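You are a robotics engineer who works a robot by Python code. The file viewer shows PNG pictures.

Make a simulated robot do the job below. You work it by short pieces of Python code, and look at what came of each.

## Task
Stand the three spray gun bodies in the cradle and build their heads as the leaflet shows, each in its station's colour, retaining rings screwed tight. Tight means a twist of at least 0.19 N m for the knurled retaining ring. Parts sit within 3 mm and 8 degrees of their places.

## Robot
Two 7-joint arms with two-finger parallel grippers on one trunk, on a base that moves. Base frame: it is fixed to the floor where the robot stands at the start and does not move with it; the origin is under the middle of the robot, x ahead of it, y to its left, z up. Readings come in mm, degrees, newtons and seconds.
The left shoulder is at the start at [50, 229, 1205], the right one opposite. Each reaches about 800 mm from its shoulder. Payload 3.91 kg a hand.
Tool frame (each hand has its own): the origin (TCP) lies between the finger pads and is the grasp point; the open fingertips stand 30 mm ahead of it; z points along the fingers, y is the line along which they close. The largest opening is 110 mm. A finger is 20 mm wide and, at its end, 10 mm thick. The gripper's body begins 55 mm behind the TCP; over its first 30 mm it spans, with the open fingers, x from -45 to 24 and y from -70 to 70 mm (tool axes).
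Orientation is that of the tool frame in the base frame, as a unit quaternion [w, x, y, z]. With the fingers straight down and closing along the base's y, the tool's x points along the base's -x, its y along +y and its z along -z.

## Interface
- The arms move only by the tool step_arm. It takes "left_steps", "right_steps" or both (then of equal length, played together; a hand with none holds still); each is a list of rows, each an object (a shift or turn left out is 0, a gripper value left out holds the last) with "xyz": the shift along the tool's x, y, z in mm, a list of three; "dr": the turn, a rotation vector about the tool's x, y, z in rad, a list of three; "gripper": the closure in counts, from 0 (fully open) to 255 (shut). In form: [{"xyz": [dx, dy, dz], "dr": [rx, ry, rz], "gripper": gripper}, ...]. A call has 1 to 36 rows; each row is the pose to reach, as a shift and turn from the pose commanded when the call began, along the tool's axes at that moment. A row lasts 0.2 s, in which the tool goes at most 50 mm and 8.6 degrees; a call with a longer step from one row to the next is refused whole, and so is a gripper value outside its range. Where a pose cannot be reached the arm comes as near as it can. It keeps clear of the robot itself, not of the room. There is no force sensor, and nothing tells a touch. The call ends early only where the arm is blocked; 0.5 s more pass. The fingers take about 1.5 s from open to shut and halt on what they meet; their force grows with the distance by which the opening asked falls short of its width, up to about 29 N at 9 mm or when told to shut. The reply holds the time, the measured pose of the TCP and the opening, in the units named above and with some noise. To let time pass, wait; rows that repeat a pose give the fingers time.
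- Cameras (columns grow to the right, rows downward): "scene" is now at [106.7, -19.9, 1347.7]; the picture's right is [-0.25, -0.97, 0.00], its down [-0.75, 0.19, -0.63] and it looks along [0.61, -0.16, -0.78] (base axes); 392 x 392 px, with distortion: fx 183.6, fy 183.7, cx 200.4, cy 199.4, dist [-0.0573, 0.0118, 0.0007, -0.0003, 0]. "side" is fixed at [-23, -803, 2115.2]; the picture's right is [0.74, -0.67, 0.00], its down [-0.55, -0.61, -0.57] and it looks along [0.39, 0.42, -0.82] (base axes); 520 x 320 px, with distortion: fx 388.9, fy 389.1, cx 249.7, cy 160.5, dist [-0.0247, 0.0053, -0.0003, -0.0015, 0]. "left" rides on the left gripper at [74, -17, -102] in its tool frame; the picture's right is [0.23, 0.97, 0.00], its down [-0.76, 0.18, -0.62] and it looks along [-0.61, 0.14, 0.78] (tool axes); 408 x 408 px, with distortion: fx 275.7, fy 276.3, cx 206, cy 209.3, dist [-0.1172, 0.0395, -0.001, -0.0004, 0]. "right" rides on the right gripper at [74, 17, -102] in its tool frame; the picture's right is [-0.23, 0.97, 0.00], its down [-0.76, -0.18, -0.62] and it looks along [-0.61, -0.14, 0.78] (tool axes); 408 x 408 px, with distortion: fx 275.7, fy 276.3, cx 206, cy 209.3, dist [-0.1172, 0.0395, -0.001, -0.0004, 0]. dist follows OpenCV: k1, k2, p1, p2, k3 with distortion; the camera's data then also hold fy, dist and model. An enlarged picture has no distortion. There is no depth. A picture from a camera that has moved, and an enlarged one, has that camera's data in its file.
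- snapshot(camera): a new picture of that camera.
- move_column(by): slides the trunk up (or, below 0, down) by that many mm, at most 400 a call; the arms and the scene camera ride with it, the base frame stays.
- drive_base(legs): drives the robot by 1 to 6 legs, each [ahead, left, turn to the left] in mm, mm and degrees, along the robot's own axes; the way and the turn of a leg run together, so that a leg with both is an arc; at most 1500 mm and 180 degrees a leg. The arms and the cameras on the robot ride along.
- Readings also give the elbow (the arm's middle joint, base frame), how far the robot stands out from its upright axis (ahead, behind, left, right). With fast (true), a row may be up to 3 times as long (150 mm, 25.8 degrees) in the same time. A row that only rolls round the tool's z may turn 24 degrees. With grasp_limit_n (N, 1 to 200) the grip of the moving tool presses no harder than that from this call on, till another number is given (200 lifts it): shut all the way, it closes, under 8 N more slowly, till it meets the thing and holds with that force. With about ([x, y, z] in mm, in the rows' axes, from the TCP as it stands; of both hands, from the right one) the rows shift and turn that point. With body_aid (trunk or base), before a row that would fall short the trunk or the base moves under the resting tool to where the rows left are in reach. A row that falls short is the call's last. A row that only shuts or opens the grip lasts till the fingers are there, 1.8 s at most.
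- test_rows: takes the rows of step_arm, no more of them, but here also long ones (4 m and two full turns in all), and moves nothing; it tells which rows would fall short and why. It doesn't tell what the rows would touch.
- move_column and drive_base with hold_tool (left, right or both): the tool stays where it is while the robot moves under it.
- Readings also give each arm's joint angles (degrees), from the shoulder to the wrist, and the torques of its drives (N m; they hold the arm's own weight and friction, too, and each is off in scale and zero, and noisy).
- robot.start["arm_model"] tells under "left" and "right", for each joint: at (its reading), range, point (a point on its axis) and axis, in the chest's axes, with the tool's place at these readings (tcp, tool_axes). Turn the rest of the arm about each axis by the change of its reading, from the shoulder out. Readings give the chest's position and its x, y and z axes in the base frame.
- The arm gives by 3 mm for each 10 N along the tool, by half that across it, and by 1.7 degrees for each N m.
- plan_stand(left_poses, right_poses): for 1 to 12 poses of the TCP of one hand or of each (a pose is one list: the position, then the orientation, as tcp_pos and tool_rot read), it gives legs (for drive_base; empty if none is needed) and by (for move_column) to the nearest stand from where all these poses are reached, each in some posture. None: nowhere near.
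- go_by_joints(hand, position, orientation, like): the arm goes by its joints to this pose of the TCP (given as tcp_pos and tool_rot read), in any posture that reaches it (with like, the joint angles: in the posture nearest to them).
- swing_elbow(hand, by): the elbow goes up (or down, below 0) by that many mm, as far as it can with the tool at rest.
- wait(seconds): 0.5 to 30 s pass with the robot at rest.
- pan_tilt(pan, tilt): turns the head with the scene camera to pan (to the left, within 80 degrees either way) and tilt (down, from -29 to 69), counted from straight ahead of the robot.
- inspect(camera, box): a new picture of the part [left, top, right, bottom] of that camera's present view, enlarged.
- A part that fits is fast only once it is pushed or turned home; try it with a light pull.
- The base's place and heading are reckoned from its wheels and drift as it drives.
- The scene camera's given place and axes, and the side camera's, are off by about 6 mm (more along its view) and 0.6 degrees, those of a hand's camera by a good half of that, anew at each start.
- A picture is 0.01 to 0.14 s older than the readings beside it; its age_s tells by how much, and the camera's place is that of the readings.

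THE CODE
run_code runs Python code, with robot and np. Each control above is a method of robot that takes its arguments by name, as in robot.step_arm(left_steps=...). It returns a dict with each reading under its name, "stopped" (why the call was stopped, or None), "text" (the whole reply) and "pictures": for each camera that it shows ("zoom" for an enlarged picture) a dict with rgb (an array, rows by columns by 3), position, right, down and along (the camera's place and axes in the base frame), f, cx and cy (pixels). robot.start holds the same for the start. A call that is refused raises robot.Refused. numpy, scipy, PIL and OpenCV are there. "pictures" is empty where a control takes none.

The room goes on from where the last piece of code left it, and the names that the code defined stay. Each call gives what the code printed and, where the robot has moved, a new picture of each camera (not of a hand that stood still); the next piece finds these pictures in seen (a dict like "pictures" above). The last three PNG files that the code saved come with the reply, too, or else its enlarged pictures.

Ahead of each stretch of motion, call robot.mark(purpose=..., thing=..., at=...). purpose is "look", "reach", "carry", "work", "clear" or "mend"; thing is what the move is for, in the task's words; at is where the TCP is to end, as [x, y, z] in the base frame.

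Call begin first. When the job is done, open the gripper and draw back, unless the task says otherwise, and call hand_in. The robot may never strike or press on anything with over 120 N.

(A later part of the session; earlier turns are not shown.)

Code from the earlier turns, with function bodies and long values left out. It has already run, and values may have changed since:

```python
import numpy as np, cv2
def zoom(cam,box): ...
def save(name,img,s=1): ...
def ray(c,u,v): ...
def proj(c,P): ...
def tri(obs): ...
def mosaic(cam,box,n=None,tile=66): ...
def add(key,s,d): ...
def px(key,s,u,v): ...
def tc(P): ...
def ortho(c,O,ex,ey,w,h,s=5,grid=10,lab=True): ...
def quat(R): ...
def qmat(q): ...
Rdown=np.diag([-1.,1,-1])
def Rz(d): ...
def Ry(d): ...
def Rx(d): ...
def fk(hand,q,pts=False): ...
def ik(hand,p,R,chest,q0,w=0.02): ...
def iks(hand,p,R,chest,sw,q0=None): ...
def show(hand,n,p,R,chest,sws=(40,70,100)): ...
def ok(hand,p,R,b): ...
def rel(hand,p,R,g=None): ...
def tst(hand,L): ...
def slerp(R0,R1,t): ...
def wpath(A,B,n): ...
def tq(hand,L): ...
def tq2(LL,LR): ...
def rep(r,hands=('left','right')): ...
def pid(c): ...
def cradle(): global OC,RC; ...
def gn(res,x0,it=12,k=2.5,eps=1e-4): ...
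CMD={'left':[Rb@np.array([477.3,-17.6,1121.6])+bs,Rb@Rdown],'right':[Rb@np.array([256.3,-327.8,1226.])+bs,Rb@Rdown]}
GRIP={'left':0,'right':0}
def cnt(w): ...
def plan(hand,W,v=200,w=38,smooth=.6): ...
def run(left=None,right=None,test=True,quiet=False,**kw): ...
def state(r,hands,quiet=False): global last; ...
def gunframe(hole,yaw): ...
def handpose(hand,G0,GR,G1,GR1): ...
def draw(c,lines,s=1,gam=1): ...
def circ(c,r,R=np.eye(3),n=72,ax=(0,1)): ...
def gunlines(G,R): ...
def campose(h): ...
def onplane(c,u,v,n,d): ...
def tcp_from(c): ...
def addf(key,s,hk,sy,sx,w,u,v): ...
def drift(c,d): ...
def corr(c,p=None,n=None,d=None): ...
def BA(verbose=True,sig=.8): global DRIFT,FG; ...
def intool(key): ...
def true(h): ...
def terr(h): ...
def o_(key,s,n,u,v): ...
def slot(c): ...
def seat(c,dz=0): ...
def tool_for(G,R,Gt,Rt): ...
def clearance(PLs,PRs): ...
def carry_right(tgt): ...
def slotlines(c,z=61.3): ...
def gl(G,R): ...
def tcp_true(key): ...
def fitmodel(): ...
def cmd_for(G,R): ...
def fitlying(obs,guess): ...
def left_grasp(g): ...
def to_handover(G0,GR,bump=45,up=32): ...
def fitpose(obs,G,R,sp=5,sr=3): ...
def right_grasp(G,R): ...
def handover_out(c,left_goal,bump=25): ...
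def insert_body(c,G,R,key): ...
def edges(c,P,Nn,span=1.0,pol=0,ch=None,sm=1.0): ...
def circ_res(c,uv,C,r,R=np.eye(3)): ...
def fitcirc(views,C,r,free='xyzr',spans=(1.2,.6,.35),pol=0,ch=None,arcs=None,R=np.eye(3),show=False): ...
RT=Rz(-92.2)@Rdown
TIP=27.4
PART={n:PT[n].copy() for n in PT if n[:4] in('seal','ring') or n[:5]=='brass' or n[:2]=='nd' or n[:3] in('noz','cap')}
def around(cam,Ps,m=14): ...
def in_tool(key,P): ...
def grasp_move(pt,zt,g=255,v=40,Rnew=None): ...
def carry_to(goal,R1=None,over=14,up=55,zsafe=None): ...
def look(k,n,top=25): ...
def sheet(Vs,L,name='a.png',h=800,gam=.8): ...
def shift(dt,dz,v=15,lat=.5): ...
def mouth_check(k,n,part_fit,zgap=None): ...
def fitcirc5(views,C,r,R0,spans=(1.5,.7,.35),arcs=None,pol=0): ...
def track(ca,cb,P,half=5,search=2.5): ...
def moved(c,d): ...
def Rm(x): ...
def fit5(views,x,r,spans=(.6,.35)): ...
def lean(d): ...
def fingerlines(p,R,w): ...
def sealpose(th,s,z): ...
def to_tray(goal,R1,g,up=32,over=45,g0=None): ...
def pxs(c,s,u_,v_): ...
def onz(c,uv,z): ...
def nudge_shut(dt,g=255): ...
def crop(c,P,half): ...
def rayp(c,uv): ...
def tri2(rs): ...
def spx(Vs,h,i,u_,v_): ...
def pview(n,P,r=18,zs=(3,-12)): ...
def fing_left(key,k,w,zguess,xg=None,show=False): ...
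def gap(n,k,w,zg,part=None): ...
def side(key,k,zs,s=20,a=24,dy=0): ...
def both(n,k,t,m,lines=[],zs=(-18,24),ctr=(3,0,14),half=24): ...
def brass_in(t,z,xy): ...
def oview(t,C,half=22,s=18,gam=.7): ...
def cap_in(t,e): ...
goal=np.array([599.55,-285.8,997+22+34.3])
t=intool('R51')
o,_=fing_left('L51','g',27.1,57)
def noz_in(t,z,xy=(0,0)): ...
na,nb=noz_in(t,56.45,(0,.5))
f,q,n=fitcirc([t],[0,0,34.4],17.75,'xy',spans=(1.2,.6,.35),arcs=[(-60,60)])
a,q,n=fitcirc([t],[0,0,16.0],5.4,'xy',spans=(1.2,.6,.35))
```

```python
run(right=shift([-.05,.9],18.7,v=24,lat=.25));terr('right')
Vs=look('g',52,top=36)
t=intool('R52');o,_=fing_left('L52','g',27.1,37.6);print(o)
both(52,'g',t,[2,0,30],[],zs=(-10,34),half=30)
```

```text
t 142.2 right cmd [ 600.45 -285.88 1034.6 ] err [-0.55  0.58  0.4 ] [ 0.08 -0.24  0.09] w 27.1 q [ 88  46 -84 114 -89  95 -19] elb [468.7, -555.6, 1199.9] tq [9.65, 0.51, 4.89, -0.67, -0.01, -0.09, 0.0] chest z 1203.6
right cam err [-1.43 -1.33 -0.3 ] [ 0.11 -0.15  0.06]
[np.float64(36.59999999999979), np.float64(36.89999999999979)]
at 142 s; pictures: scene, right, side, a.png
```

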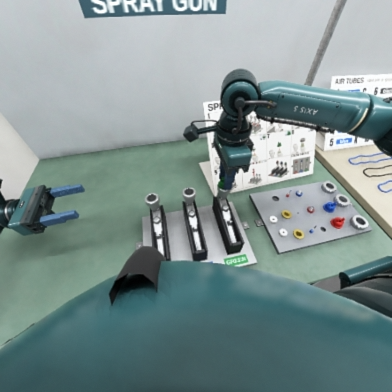

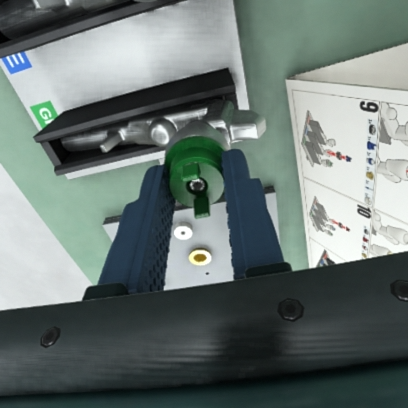

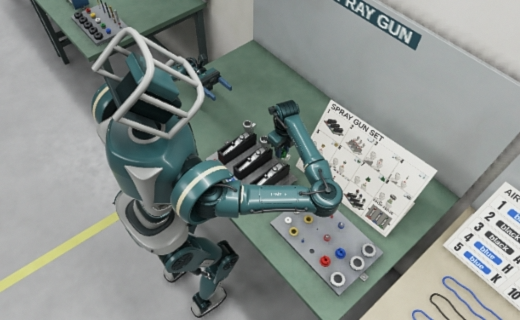

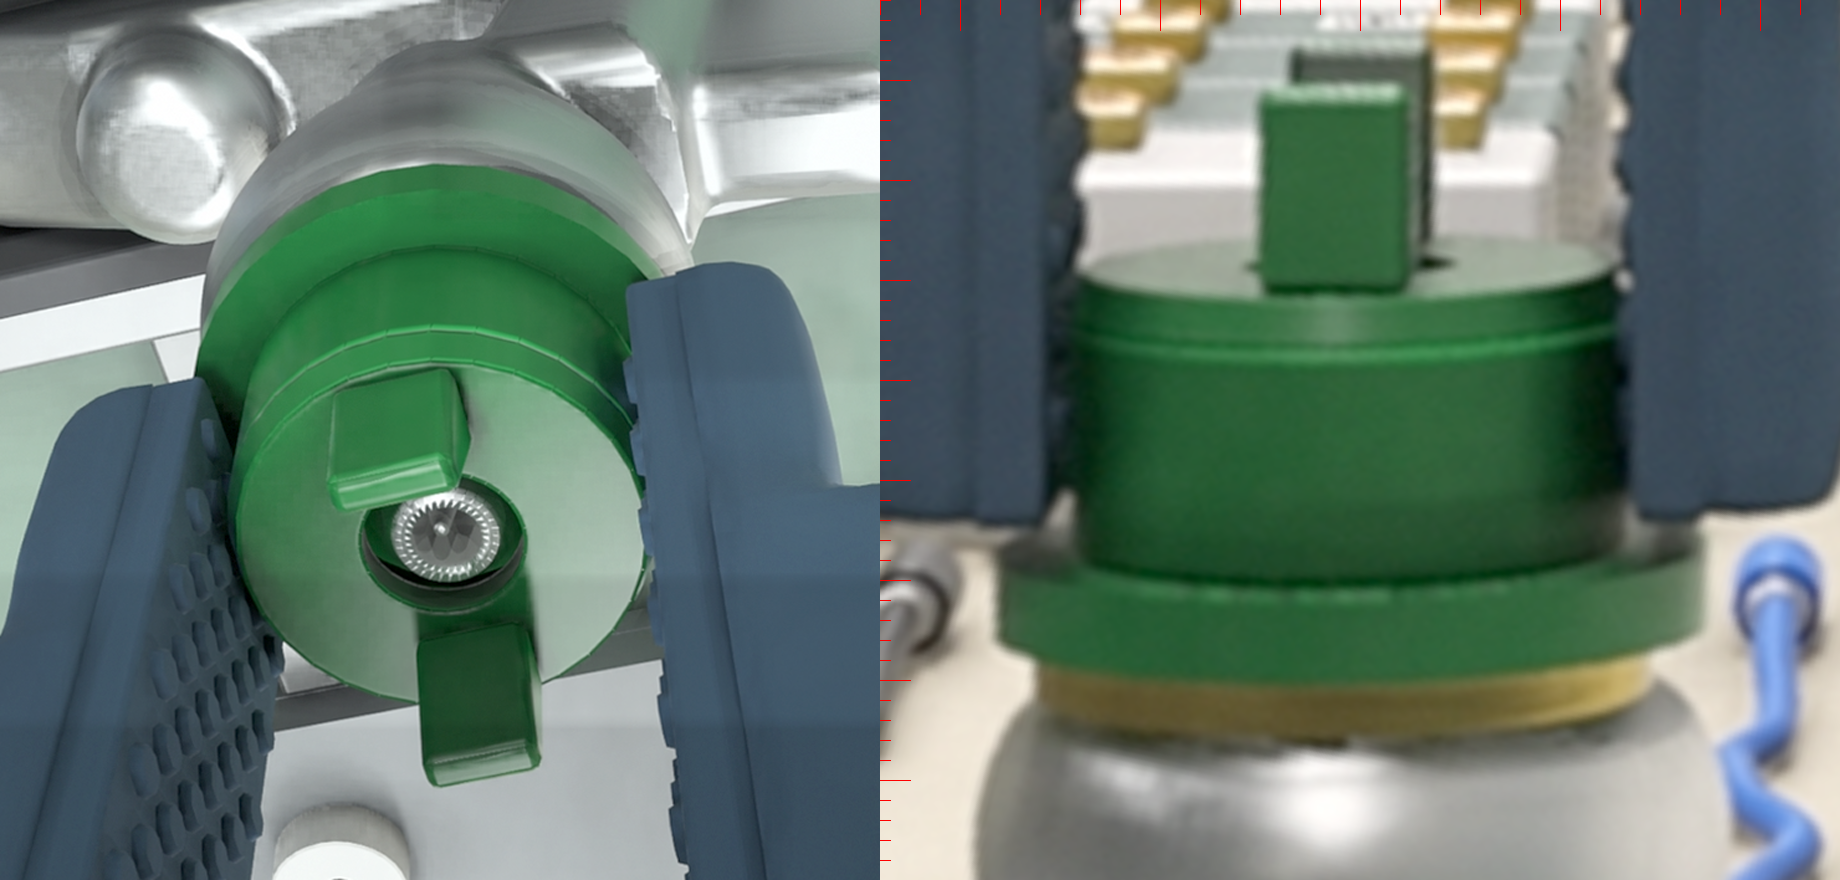

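```python
print([j['range'] for j in robot.start['arm_model']['right']['joints']] if 'joints' in robot.start['arm_model']['right'] else robot.start['arm_model']['right'])
p,R=CMD['right'];Ryaw=lambda y:Rz(y)@Rdown
goal=np.r_[PART['ring3'][:2],896+TIP]+[1,.5,0]
def tst(W): return robot.test_rows(right_steps=[rel('right',p_,R_,GRIP['right']) for p_,R_ in W])['text']
for y in(-20,-25,-30):
    print(y,tst([(p+[0,0,30],R),(goal,Ryaw(y)),(goal-[0,0,25],Ryaw(y)),(p+[0,-60,40],Ryaw(30)),(p+[0,0,30],Ryaw(55)),(p,Ryaw(55))])[:300])
```

```text
{'at': [19.22, 117.51, 15.12, 126.16, -47.23, 100.09, -140.93], 'range': [[-66.0, 170.0], [-23.0, 147.0], [-147.0, 147.0], [2.0, 144.0], [-164.0, 164.0], [-115.0, 115.0], [-172.0, 172.0]], 'point': [[50.0, -164.6, 0.0], [50.0, -229.0, 0.0], [35.9, -311.5, 40.6], [19.6, -501.5, 145.9], [100.4, -454.9, 176.2], [256.3, -328.3, 212.0], [256.3, -328.2, 157.0]], 'axis': [[0.0, -1.0, 0.0], [-0.9443, 0.0, -0.3291], [-0.152, -0.8869, 0.4362], [-0.5281, 0.4459, 0.7227], [0.7642, 0.6206, 0.1755], [-0.6304, 0.7763, 0.0], [0.0002, 0.0002, -1.0]], 'slides': [False, False, False, False, False, False, False], 'tcp': [256.3, -328.2, 22.0], 'tool_axes': [[-1.0, -0.0001, -0.0002], [-0.0001, 1.0, 0.0002], [0.0002, 0.0002, -1.0]]}
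-20 every row is in reach
-25 every row is in reach
-30 every row is in reach
at 142 s; pictures: scene, side
```

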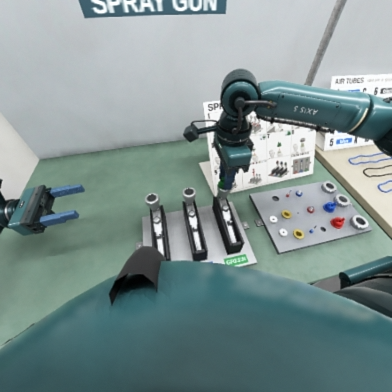

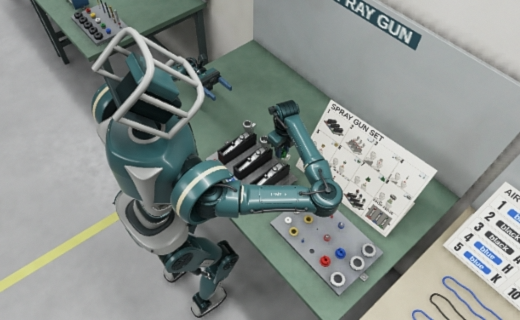

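```python
robot.mark(purpose='clear',thing='green air cap',at=list(map(float,p+[0,0,30])))
run(right=[(p,R,cnt(38))],quiet=True)
Vs=look('g',53,top=36);t=intool('R53');both(53,'g',t,[2,0,30],[],zs=(-10,34),half=30)
a,q,n=fitcirc([t],[0,0,16.0],5.4,'xy',spans=(1.2,.6,.35));print('cap hole',a,q)
CAPG=p+R@np.r_[a[:2],0];print(CAPG)
robot.mark(purpose='reach',thing='knurled retaining ring',at=list(map(float,goal-[0,0,25])))
P=to_tray(goal,Ryaw(-28),cnt(64),up=30,over=26);print(len(P))
run(right=P);terr('right')
t=pview(54,PART['ring3'],r=30,zs=(2,-18));e=in_tool('R54',PART['ring3']);print(e)
sheet([t,t],([],[circ(e,15.5),circ(e,23.5),circ(e+[0,0,17],25)]),'b.png',h=900)
```

```text
cap hole [-0.4  -0.32 16.    5.4 ] 1.7346339511870879
[ 600.11 -286.27 1034.6 ]
17
t 146.6 right cmd [ 605.5  -705.14  923.4 ] err [-0.8  -1.16  1.7 ] [-0.33  0.08 -0.02] w 63.9 q [  74   79  -88   72  -89   76 -159] elb [315.6, -648.8, 1184.1] tq [7.6, 4.09, 5.53, -0.49, -0.04, 0.03, 0.09] chest z 1206.6
right cam err [-2.3  -1.35  0.83] [-0.36  0.08  0.1 ]
[-0.68  1.61 41.51]
at 147 s; pictures: scene, right, side, a.png, b.png
```

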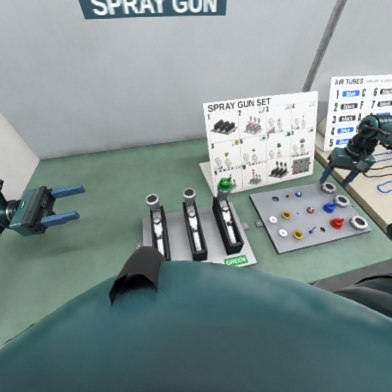

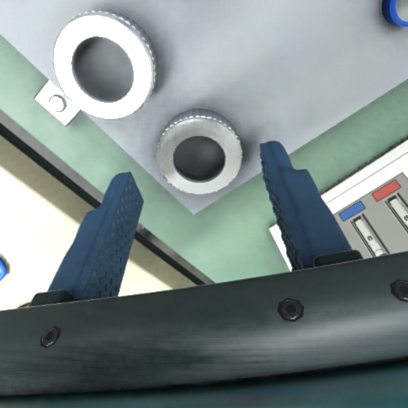

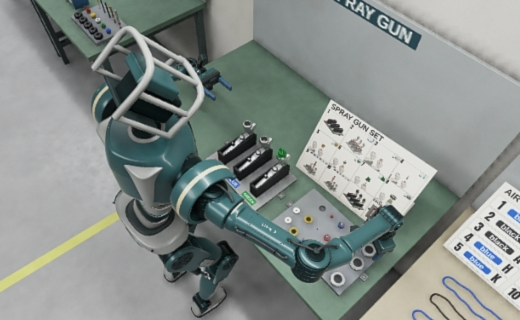

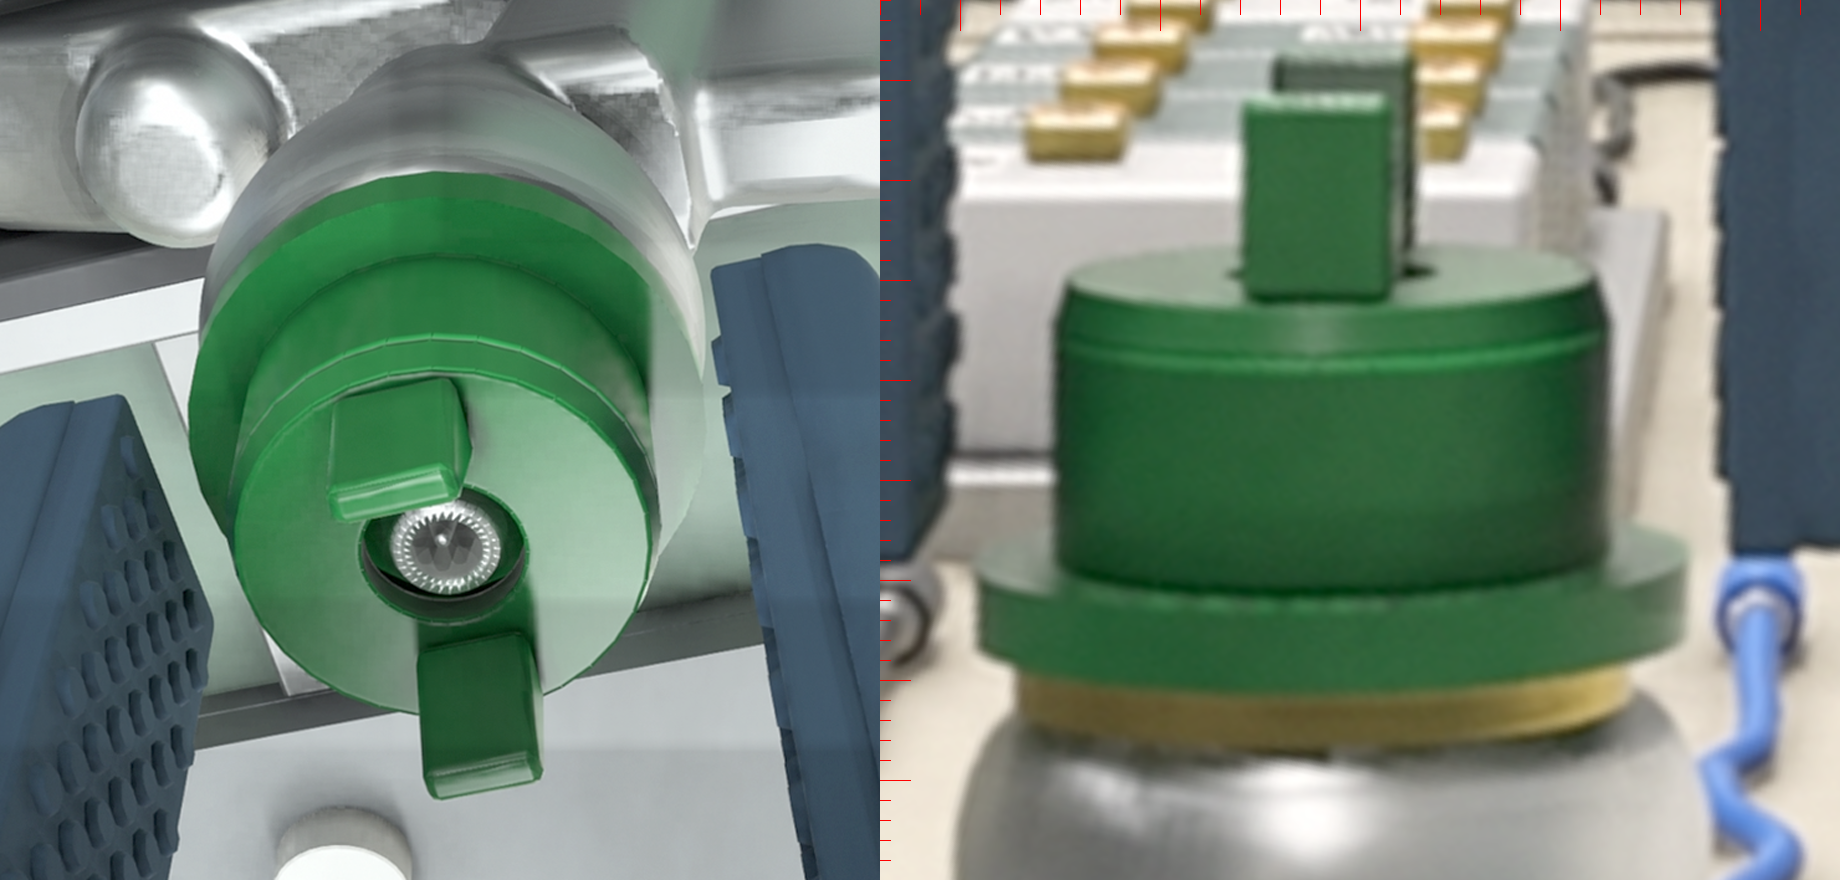

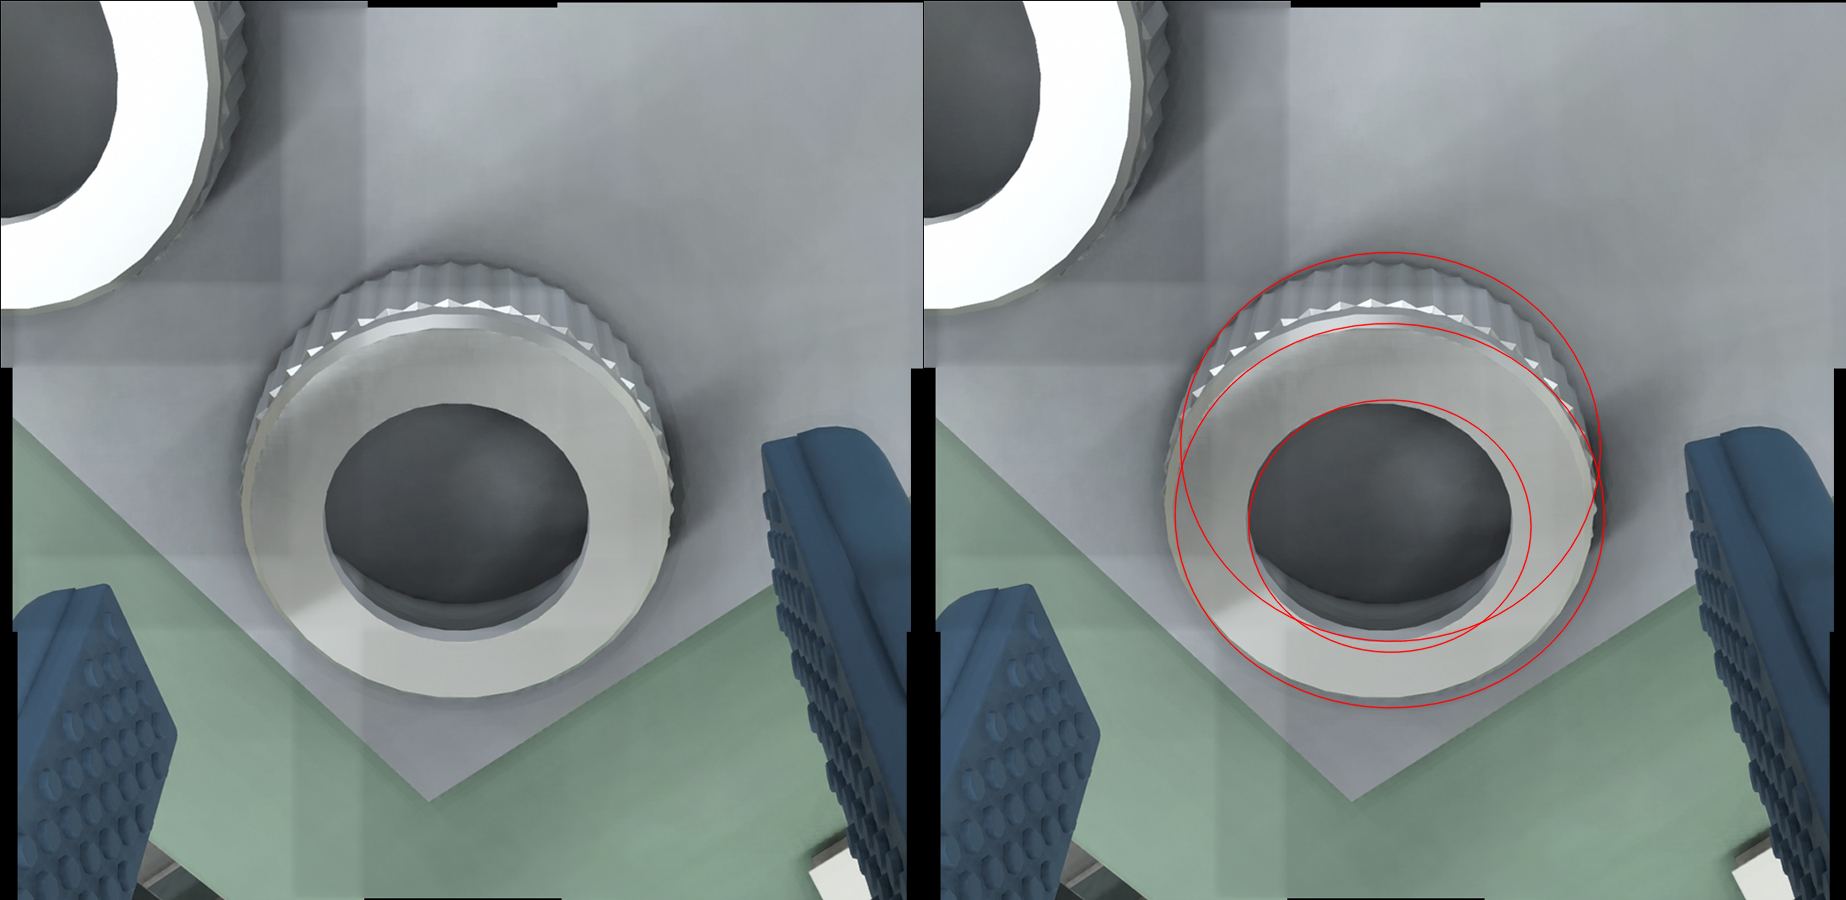

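```python
xh,q,n=fitcirc([t],e+[.3,-1,0],14.5,'xyr',spans=(1.,.6,.35),arcs=[(-90,90)]);print('hole',xh,q,n)
xo,q,n=fitcirc([t],xh[:3],22.5,'xyr',spans=(.7,.5,.35));print('face',xo,q,n)
run(right=grasp_move(xh[:3],14.8,v=55));terr('right')
t=pview(55,PART['ring3'],r=27,zs=(2,-18))
x1,q,n=fitcirc([t],[0,0,14.8],xh[3],'xyz',spans=(1.5,.8,.35),arcs=[(-100,100)]);print('hole',x1,q,n)
x2,q,n=fitcirc([t],x1[:3],xo[3],'xyz',spans=(.7,.5,.35));print('face',x2,q,n)
sheet([t,t],([],[circ(x1[:3],x1[3]),circ(x2[:3],x2[3])]),'b.png',h=900)
```

```text
hole [ 0.13  0.62 41.51 14.58] 0.21434491434793168 118
face [ 0.12  0.64 41.51 22.52] 0.3216105993274511 118
t 148.9 right cmd [ 605.67 -704.53  896.69] err [-0.87 -0.07  0.01] [-0.33  0.08 -0.02] w 46.0 q [  71   77  -88   70  -88   72 -159] elb [324.3, -646.6, 1179.8] tq [7.92, 5.53, 5.12, -0.51, 0.09, -0.03, 0.05] chest z 1206.6
right cam err [-0.87 -0.77 -0.63] [-0.2   0.21 -0.1 ]
hole [-0.02 -0.21 12.92 14.58] 0.36264159022806325 117
face [-0.03 -0.18 12.87 22.52] 0.5405688141977056 117
at 149 s; pictures: scene, right, side, b.png
```

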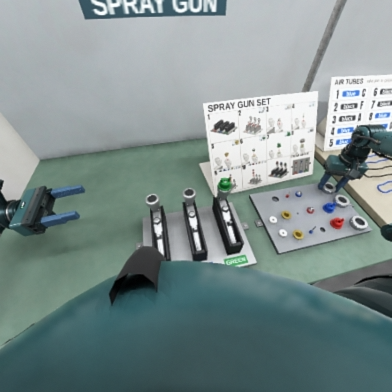

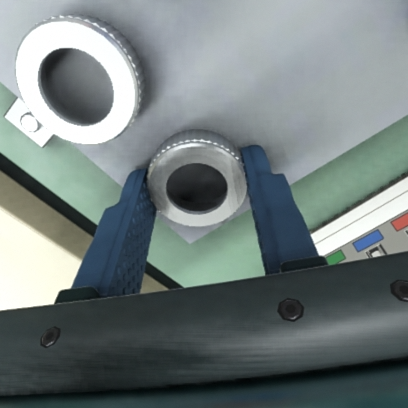

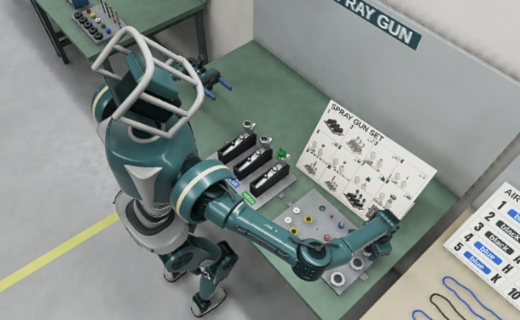

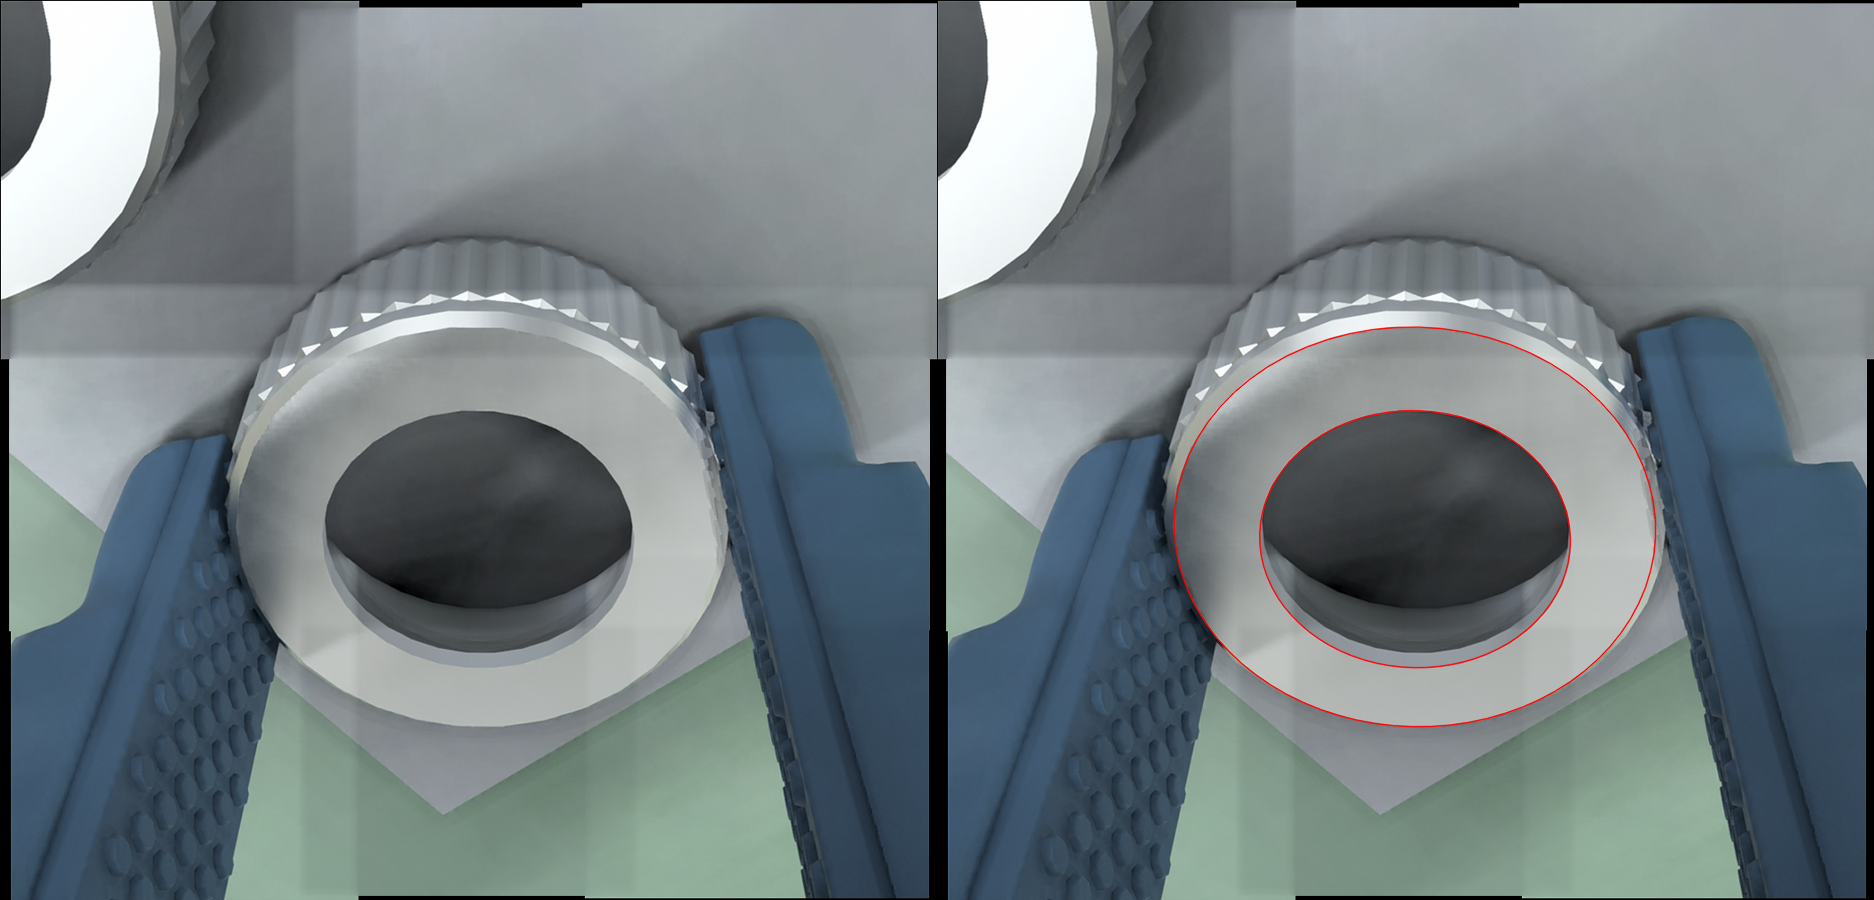

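```python
goal=np.array([600.0,-286.0,997+34.5+12.9]);Y0=55
robot.mark(purpose='carry',thing='knurled retaining ring',at=list(map(float,np.r_[goal[:2],1022])))
def carry_ring(goal,R1,over=25):
    p,R=CMD['right'];a=p+[0,0,55];b=goal+[0,0,over]
    k=np.array([goal[0]*.75+p[0]*.25,min(-365,goal[1]-60),b[2]+3])
    l1=np.linalg.norm(k-a);l2=np.linalg.norm(b-k)
    return plan('right',[(p+[0,0,22],R,dict(v=70)),(a,slerp(R,R1,.02),dict(v=170)),(k,slerp(R,R1,l1/(l1+l2)),dict(v=200,w=41)),(b,R1,dict(v=170,w=41)),(goal,R1,dict(v=45))],smooth=.5)
P=carry_ring(goal,Ryaw(Y0))
for p,R,g in P: print(np.round(p-[goal[0],goal[1],997+29.4],0),end=' ')
print()
run(right=P);terr('right')
Vs=look('g',56,top=40);t=intool('R56')
both(56,'g',t,[0,0,26],[],zs=(-10,40),half=30)
```

```text
[   6. -419. -127.] [   6. -419. -118.] [   6. -418. -100.] [   6. -406.  -79.] [   5. -380.  -61.] [   5. -344.  -48.] [   4. -308.  -36.] [   4. -272.  -23.] [   3. -236.  -10.] [   3. -200.    3.] [   2. -164.   16.] [   2. -128.   28.] [  2. -93.  39.] [  1. -59.  44.] [  1. -28.  44.] [ 0. -8. 40.] [ 0. -0. 33.] [ 0.  0. 25.] [ 0.  0. 20.] [ 0.  0. 18.] 
t 153.2 right cmd [ 600.  -286.  1044.4] err [-0.4  0.4 -0.6] [-0.05  0.1   0.18] w 46.0 q [  88   45  -82  114  -89   96 -167] elb [468.5, -556.3, 1200.9] tq [10.69, 1.5, 5.55, 0.12, 0.03, -0.06, 0.0] chest z 1206.7
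right cam err [-1.72 -0.21 -0.09] [-0.08  0.12  0.08]
at 153 s; pictures: scene, right, side, a.png
```

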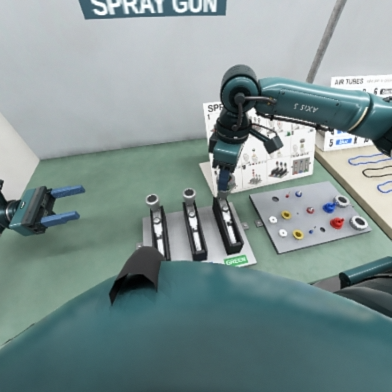

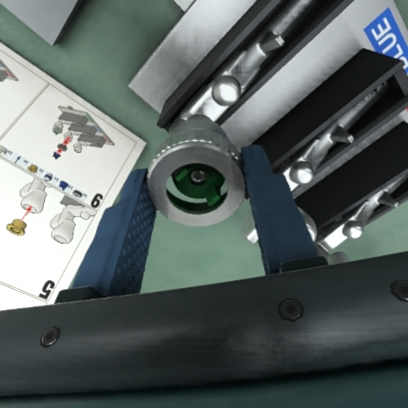

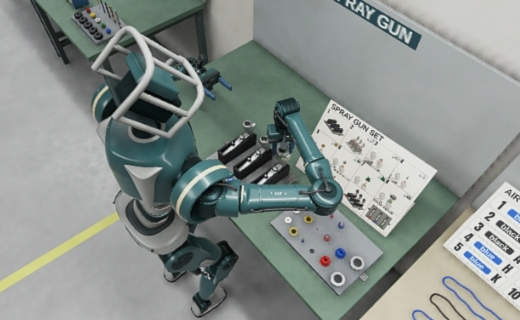

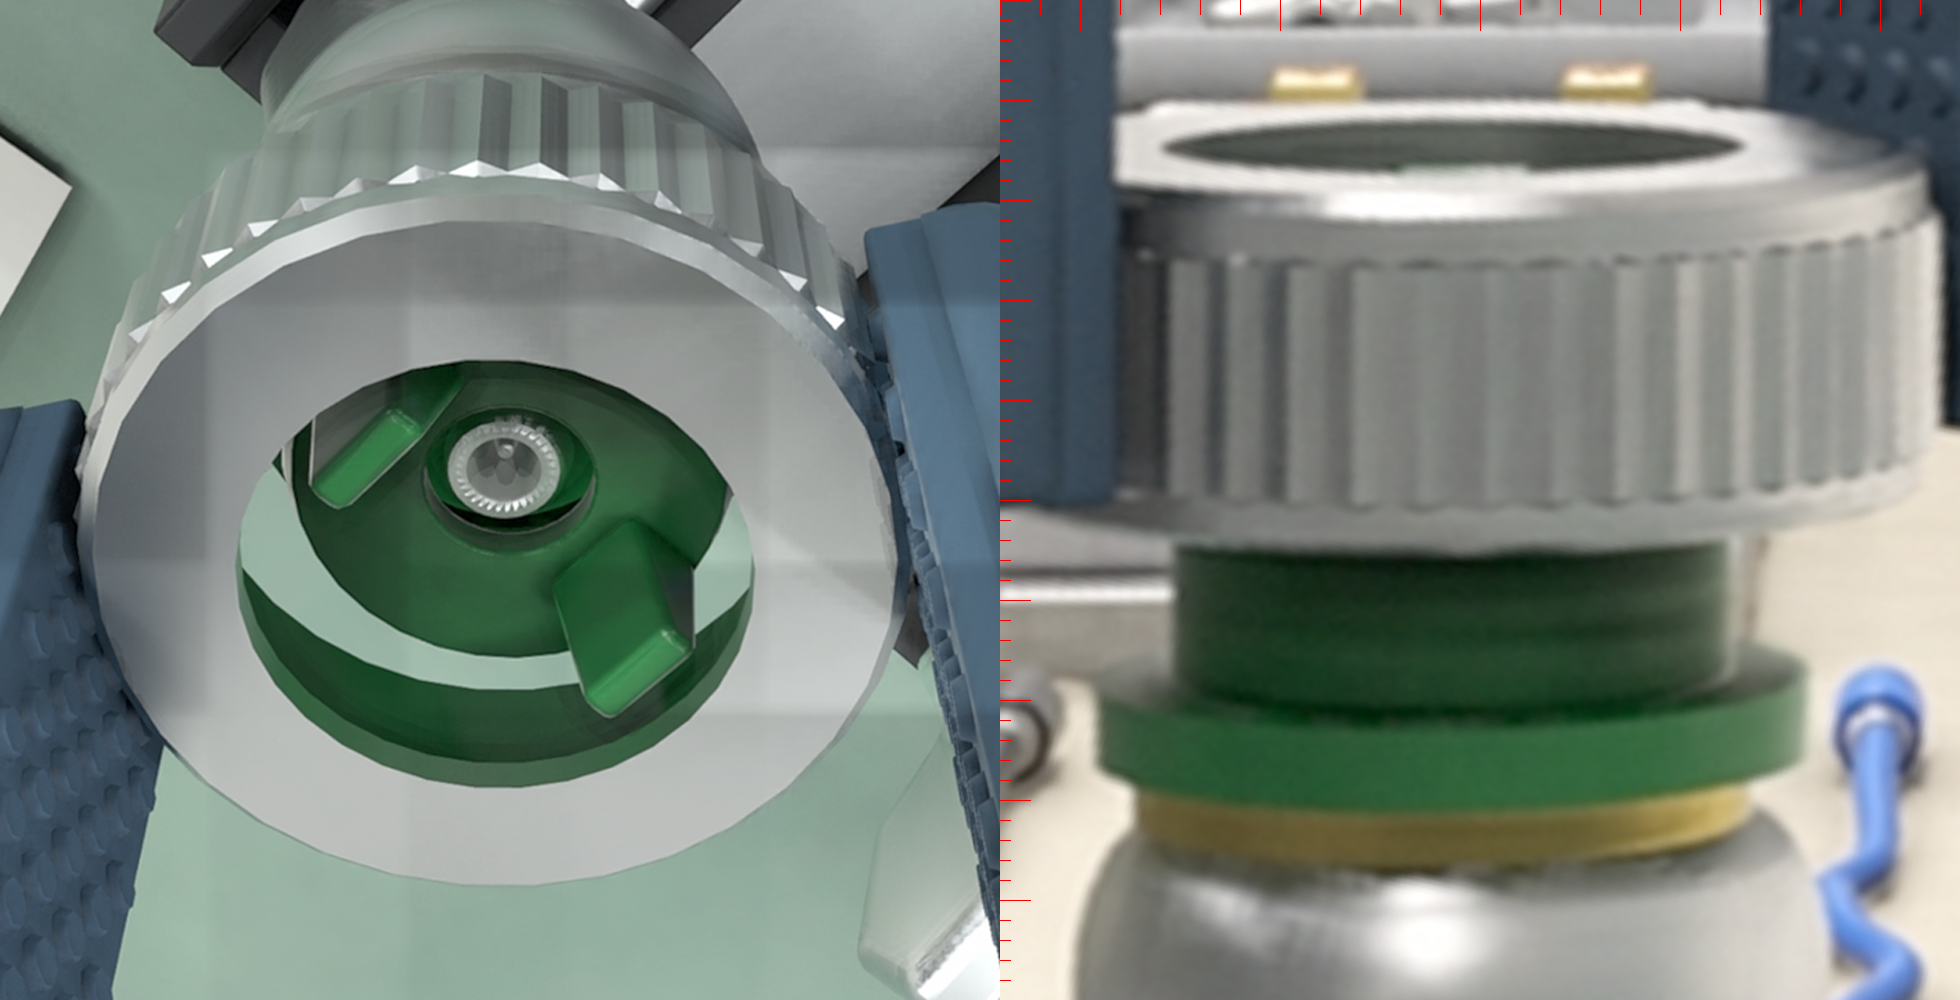

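```python
def ring_in(t,z=12.9):
    x1,q,n=fitcirc([t],[0,0,z],14.58,'xyz',spans=(1.2,.6,.35),arcs=[(-80,80)]);x2,q2,n=fitcirc([t],x1[:3],22.52,'xyz',spans=(.7,.5,.35));print('ring hole',x1,round(q,2),'face',x2,round(q2,2));return x2[:3]
rg=ring_in(t)
def cap_seen(t,z,xy=(0,0)):
    a,q,n=fitcirc([t],np.r_[xy,z],12.95,'xy',spans=(1.8,.7,.35),arcs=[(115,245)]);print('cap face',a,round(q,2),n)
    b,q,n=fitcirc([t],a[:3],5.4,'xy',spans=(.6,.35));print('cap hole',b,round(q,2),n)
    c,q,n=fitcirc([t],a[:3],12.95,'xyz',spans=(.5,.35),arcs=[(100,260)]);print('cap face, free',c,round(q,2),n)
    return a[:3],b[:3]
a,b=cap_seen(t,25.0)
both(56,'g',t,[0,0,26],[circ(a,12.95),circ(b,5.4),circ(rg,14.58)],zs=(-10,40),half=22)
```

```text
ring hole [-0.04 -0.23 12.95 14.58] 0.39 face [-0.04 -0.17 12.91 22.52] 0.55
cap face [-0.94  0.31 25.   12.95] 0.7 84
cap hole [-0.37  0.21 25.    5.4 ] 0.81 84
cap face, free [ 1.17  0.82 22.11 12.95] 0.36 91
at 153 s; pictures: a.png
```

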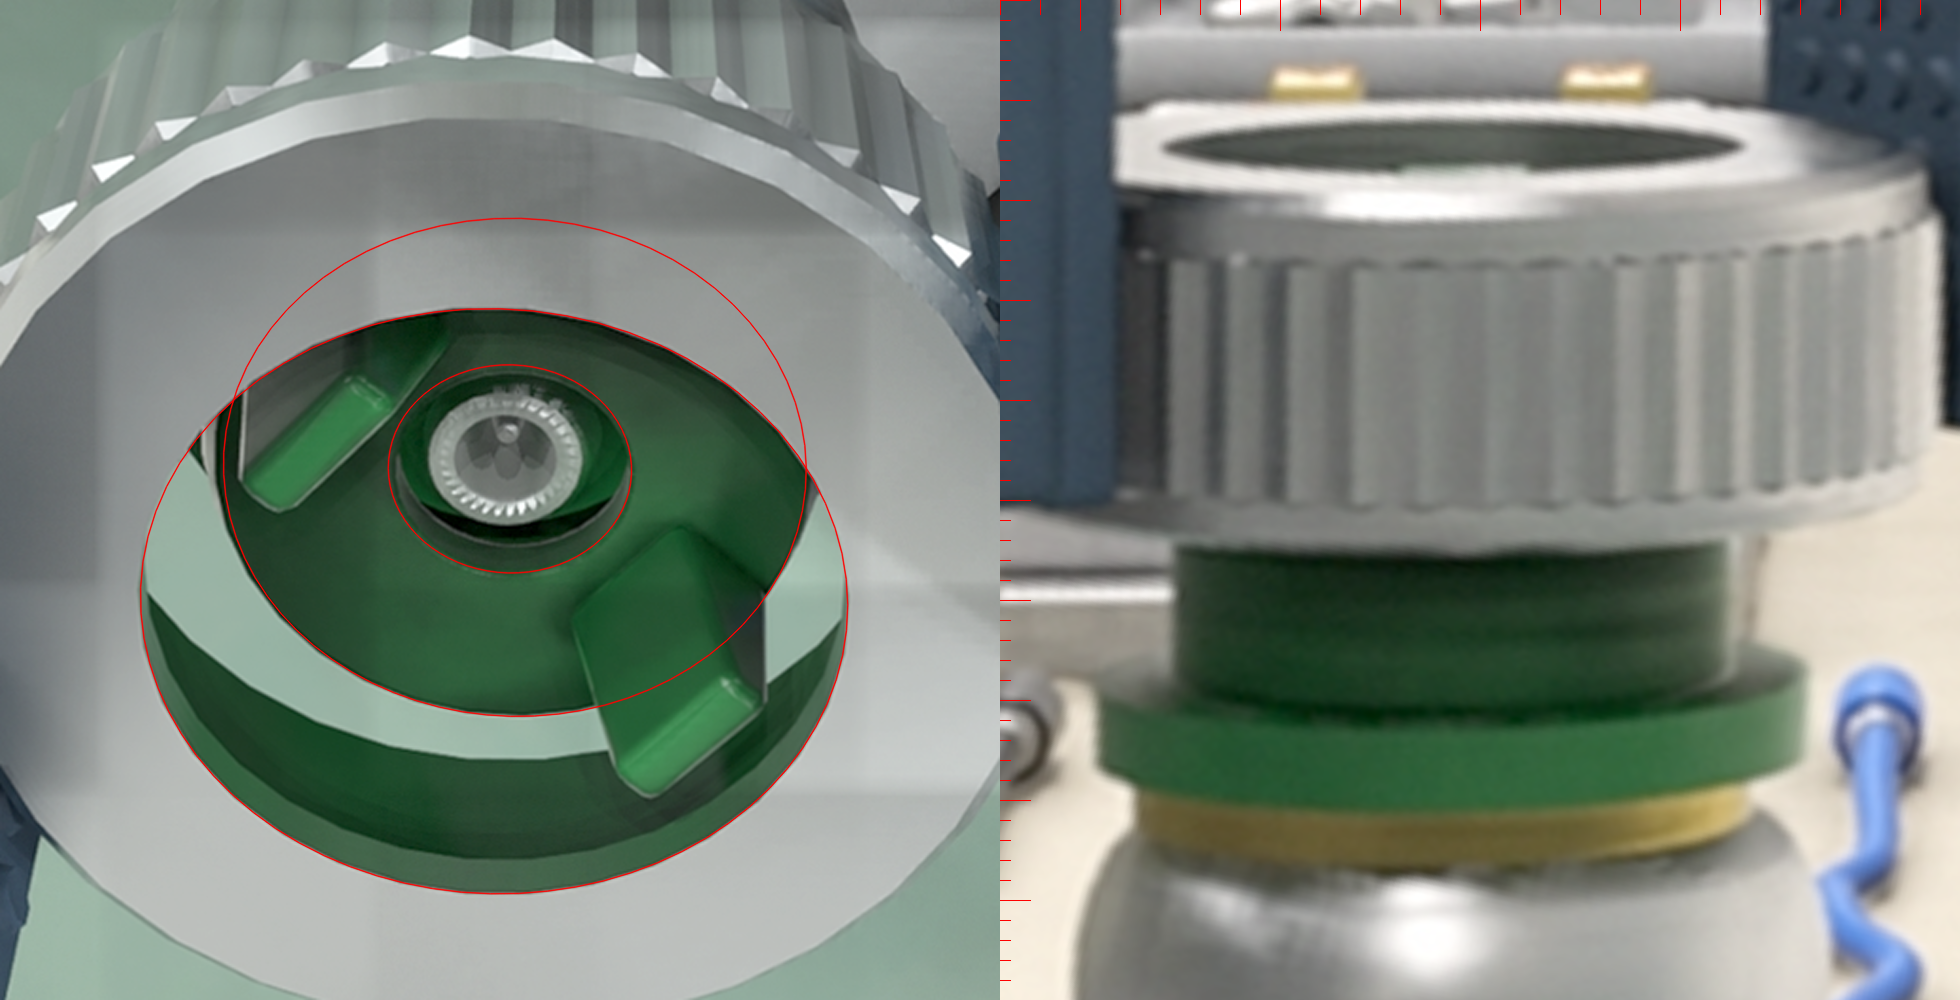

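```python
run(right=shift([-.5,.5],19,v=24,lat=.15));terr('right')
Vs=look('g',57,top=36);t=intool('R57');rg=ring_in(t)
both(57,'g',t,[0,0,22],[],zs=(-16,34),half=30)
```

```text
t 154.6 right cmd [ 599.88 -285.3  1025.4 ] err [-1.08 -0.3   0.9 ] [-0.15  0.05  0.18] w 46.0 q [  86   46  -84  114  -91   94 -166] elb [469.4, -557.6, 1191.0] tq [10.5, 0.4, 4.92, -0.14, 0.16, -0.04, 0.09] chest z 1206.8
right cam err [-1.43 -1.39  0.16] [-0.25  0.02 -0.02]
ring hole [ 0.08 -0.17 12.86 14.58] 0.17 face [ 0.08 -0.13 12.78 22.52] 0.51
at 155 s; pictures: scene, right, side, a.png
```

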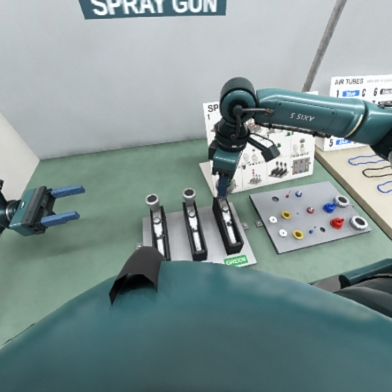

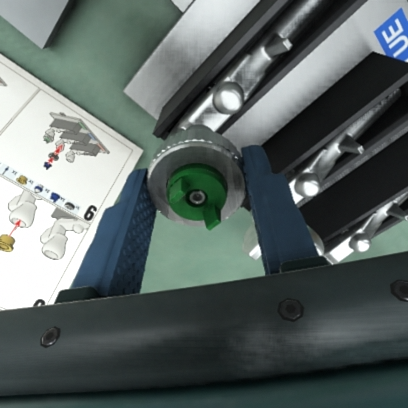

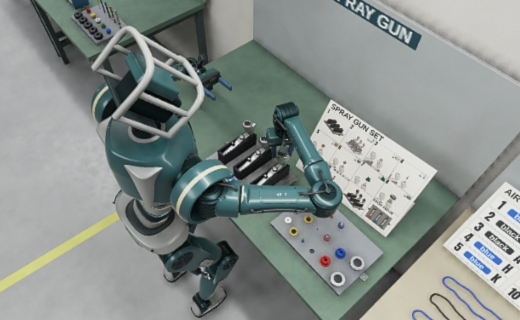

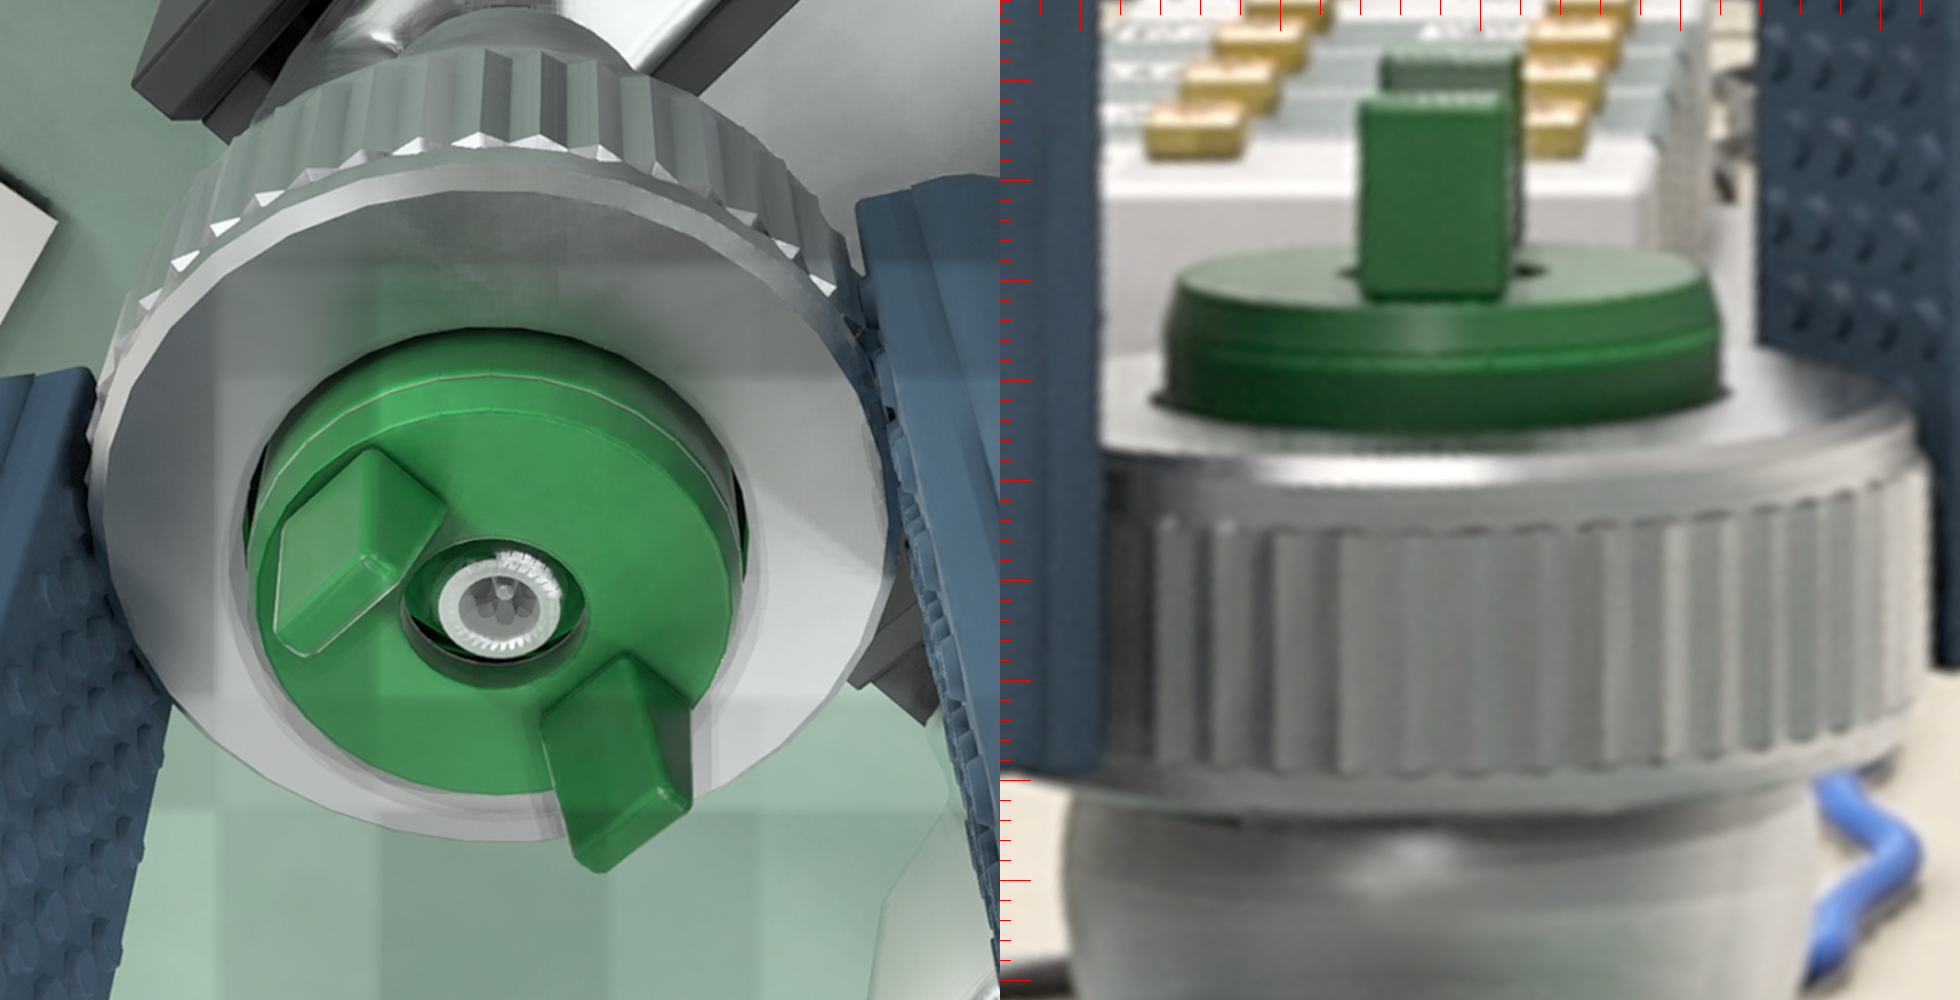

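```python
def yawnow():
    R=CMD['right'][1]@Rdown.T;return np.degrees(np.arctan2(R[1,0],R[0,0]))
YAW=[55.]
def roll(deg,dz=0,step=20,dxy=(0,0),g=None,ramp=True):
    """turn clockwise (seen from above) by deg while sinking dz"""
    p,R=CMD['right'];g=GRIP['right'] if g is None else g
    n=int(np.ceil(abs(deg)/step))+(1 if ramp and abs(deg)>2*step else 0);w=np.ones(n)
    if ramp and n>2: w[0]=w[-1]=.5
    f=np.cumsum(w)/w.sum();y0=YAW[0];YAW[0]-=deg
    return [(p+np.array([dxy[0],dxy[1],-dz])*s,Ryaw(y0-deg*s),g) for s in f]
def tq(n=8):
    T=np.array([robot.snapshot(camera='side')['right_joint torques'] for _ in range(n)]);print('torques',np.round(T.mean(0),2),'+-',np.round(T.std(0),2));return T.mean(0)
try: tq()
except Exception as e: print(e, robot.snapshot(camera='side').keys())
robot.mark(purpose='work',thing='knurled retaining ring of the green station',at=list(map(float,CMD['right'][0]-[0,0,5])))
try:
    run(right=roll(147.2,2.0),grasp_limit_n=10);terr('right')
except robot.Refused as e:
    print('refused',e);YAW[0]=55.
Vs=look('g',58,top=36);t=intool('R58');rg=ring_in(t)
both(58,'g',t,[0,0,22],[],zs=(-16,34),half=30)
```

```text
'right_joint torques' dict_keys(['stopped', 'text', 'taken', 'pictures'])
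t 156.8 right cmd [ 599.88 -285.3  1023.4 ] err [-1.68 -0.6   1.7 ] [ 0.08  0.08 -0.07] w 46.5 q [ 86  46 -84 114 -90  94 -19] elb [470.1, -556.6, 1191.1] tq [9.49, 1.53, 5.02, 0.18, 0.07, -0.11, 0.1] chest z 1203.2
right cam err [-2.39 -1.22  0.75] [ 0.18  0.22 -0.16]
ring hole [-0.19 -0.25 13.42 14.58] 0.58 face [ 0.1  -0.13 12.68 22.52] 0.51
at 157 s; pictures: scene, right, side, a.png
```

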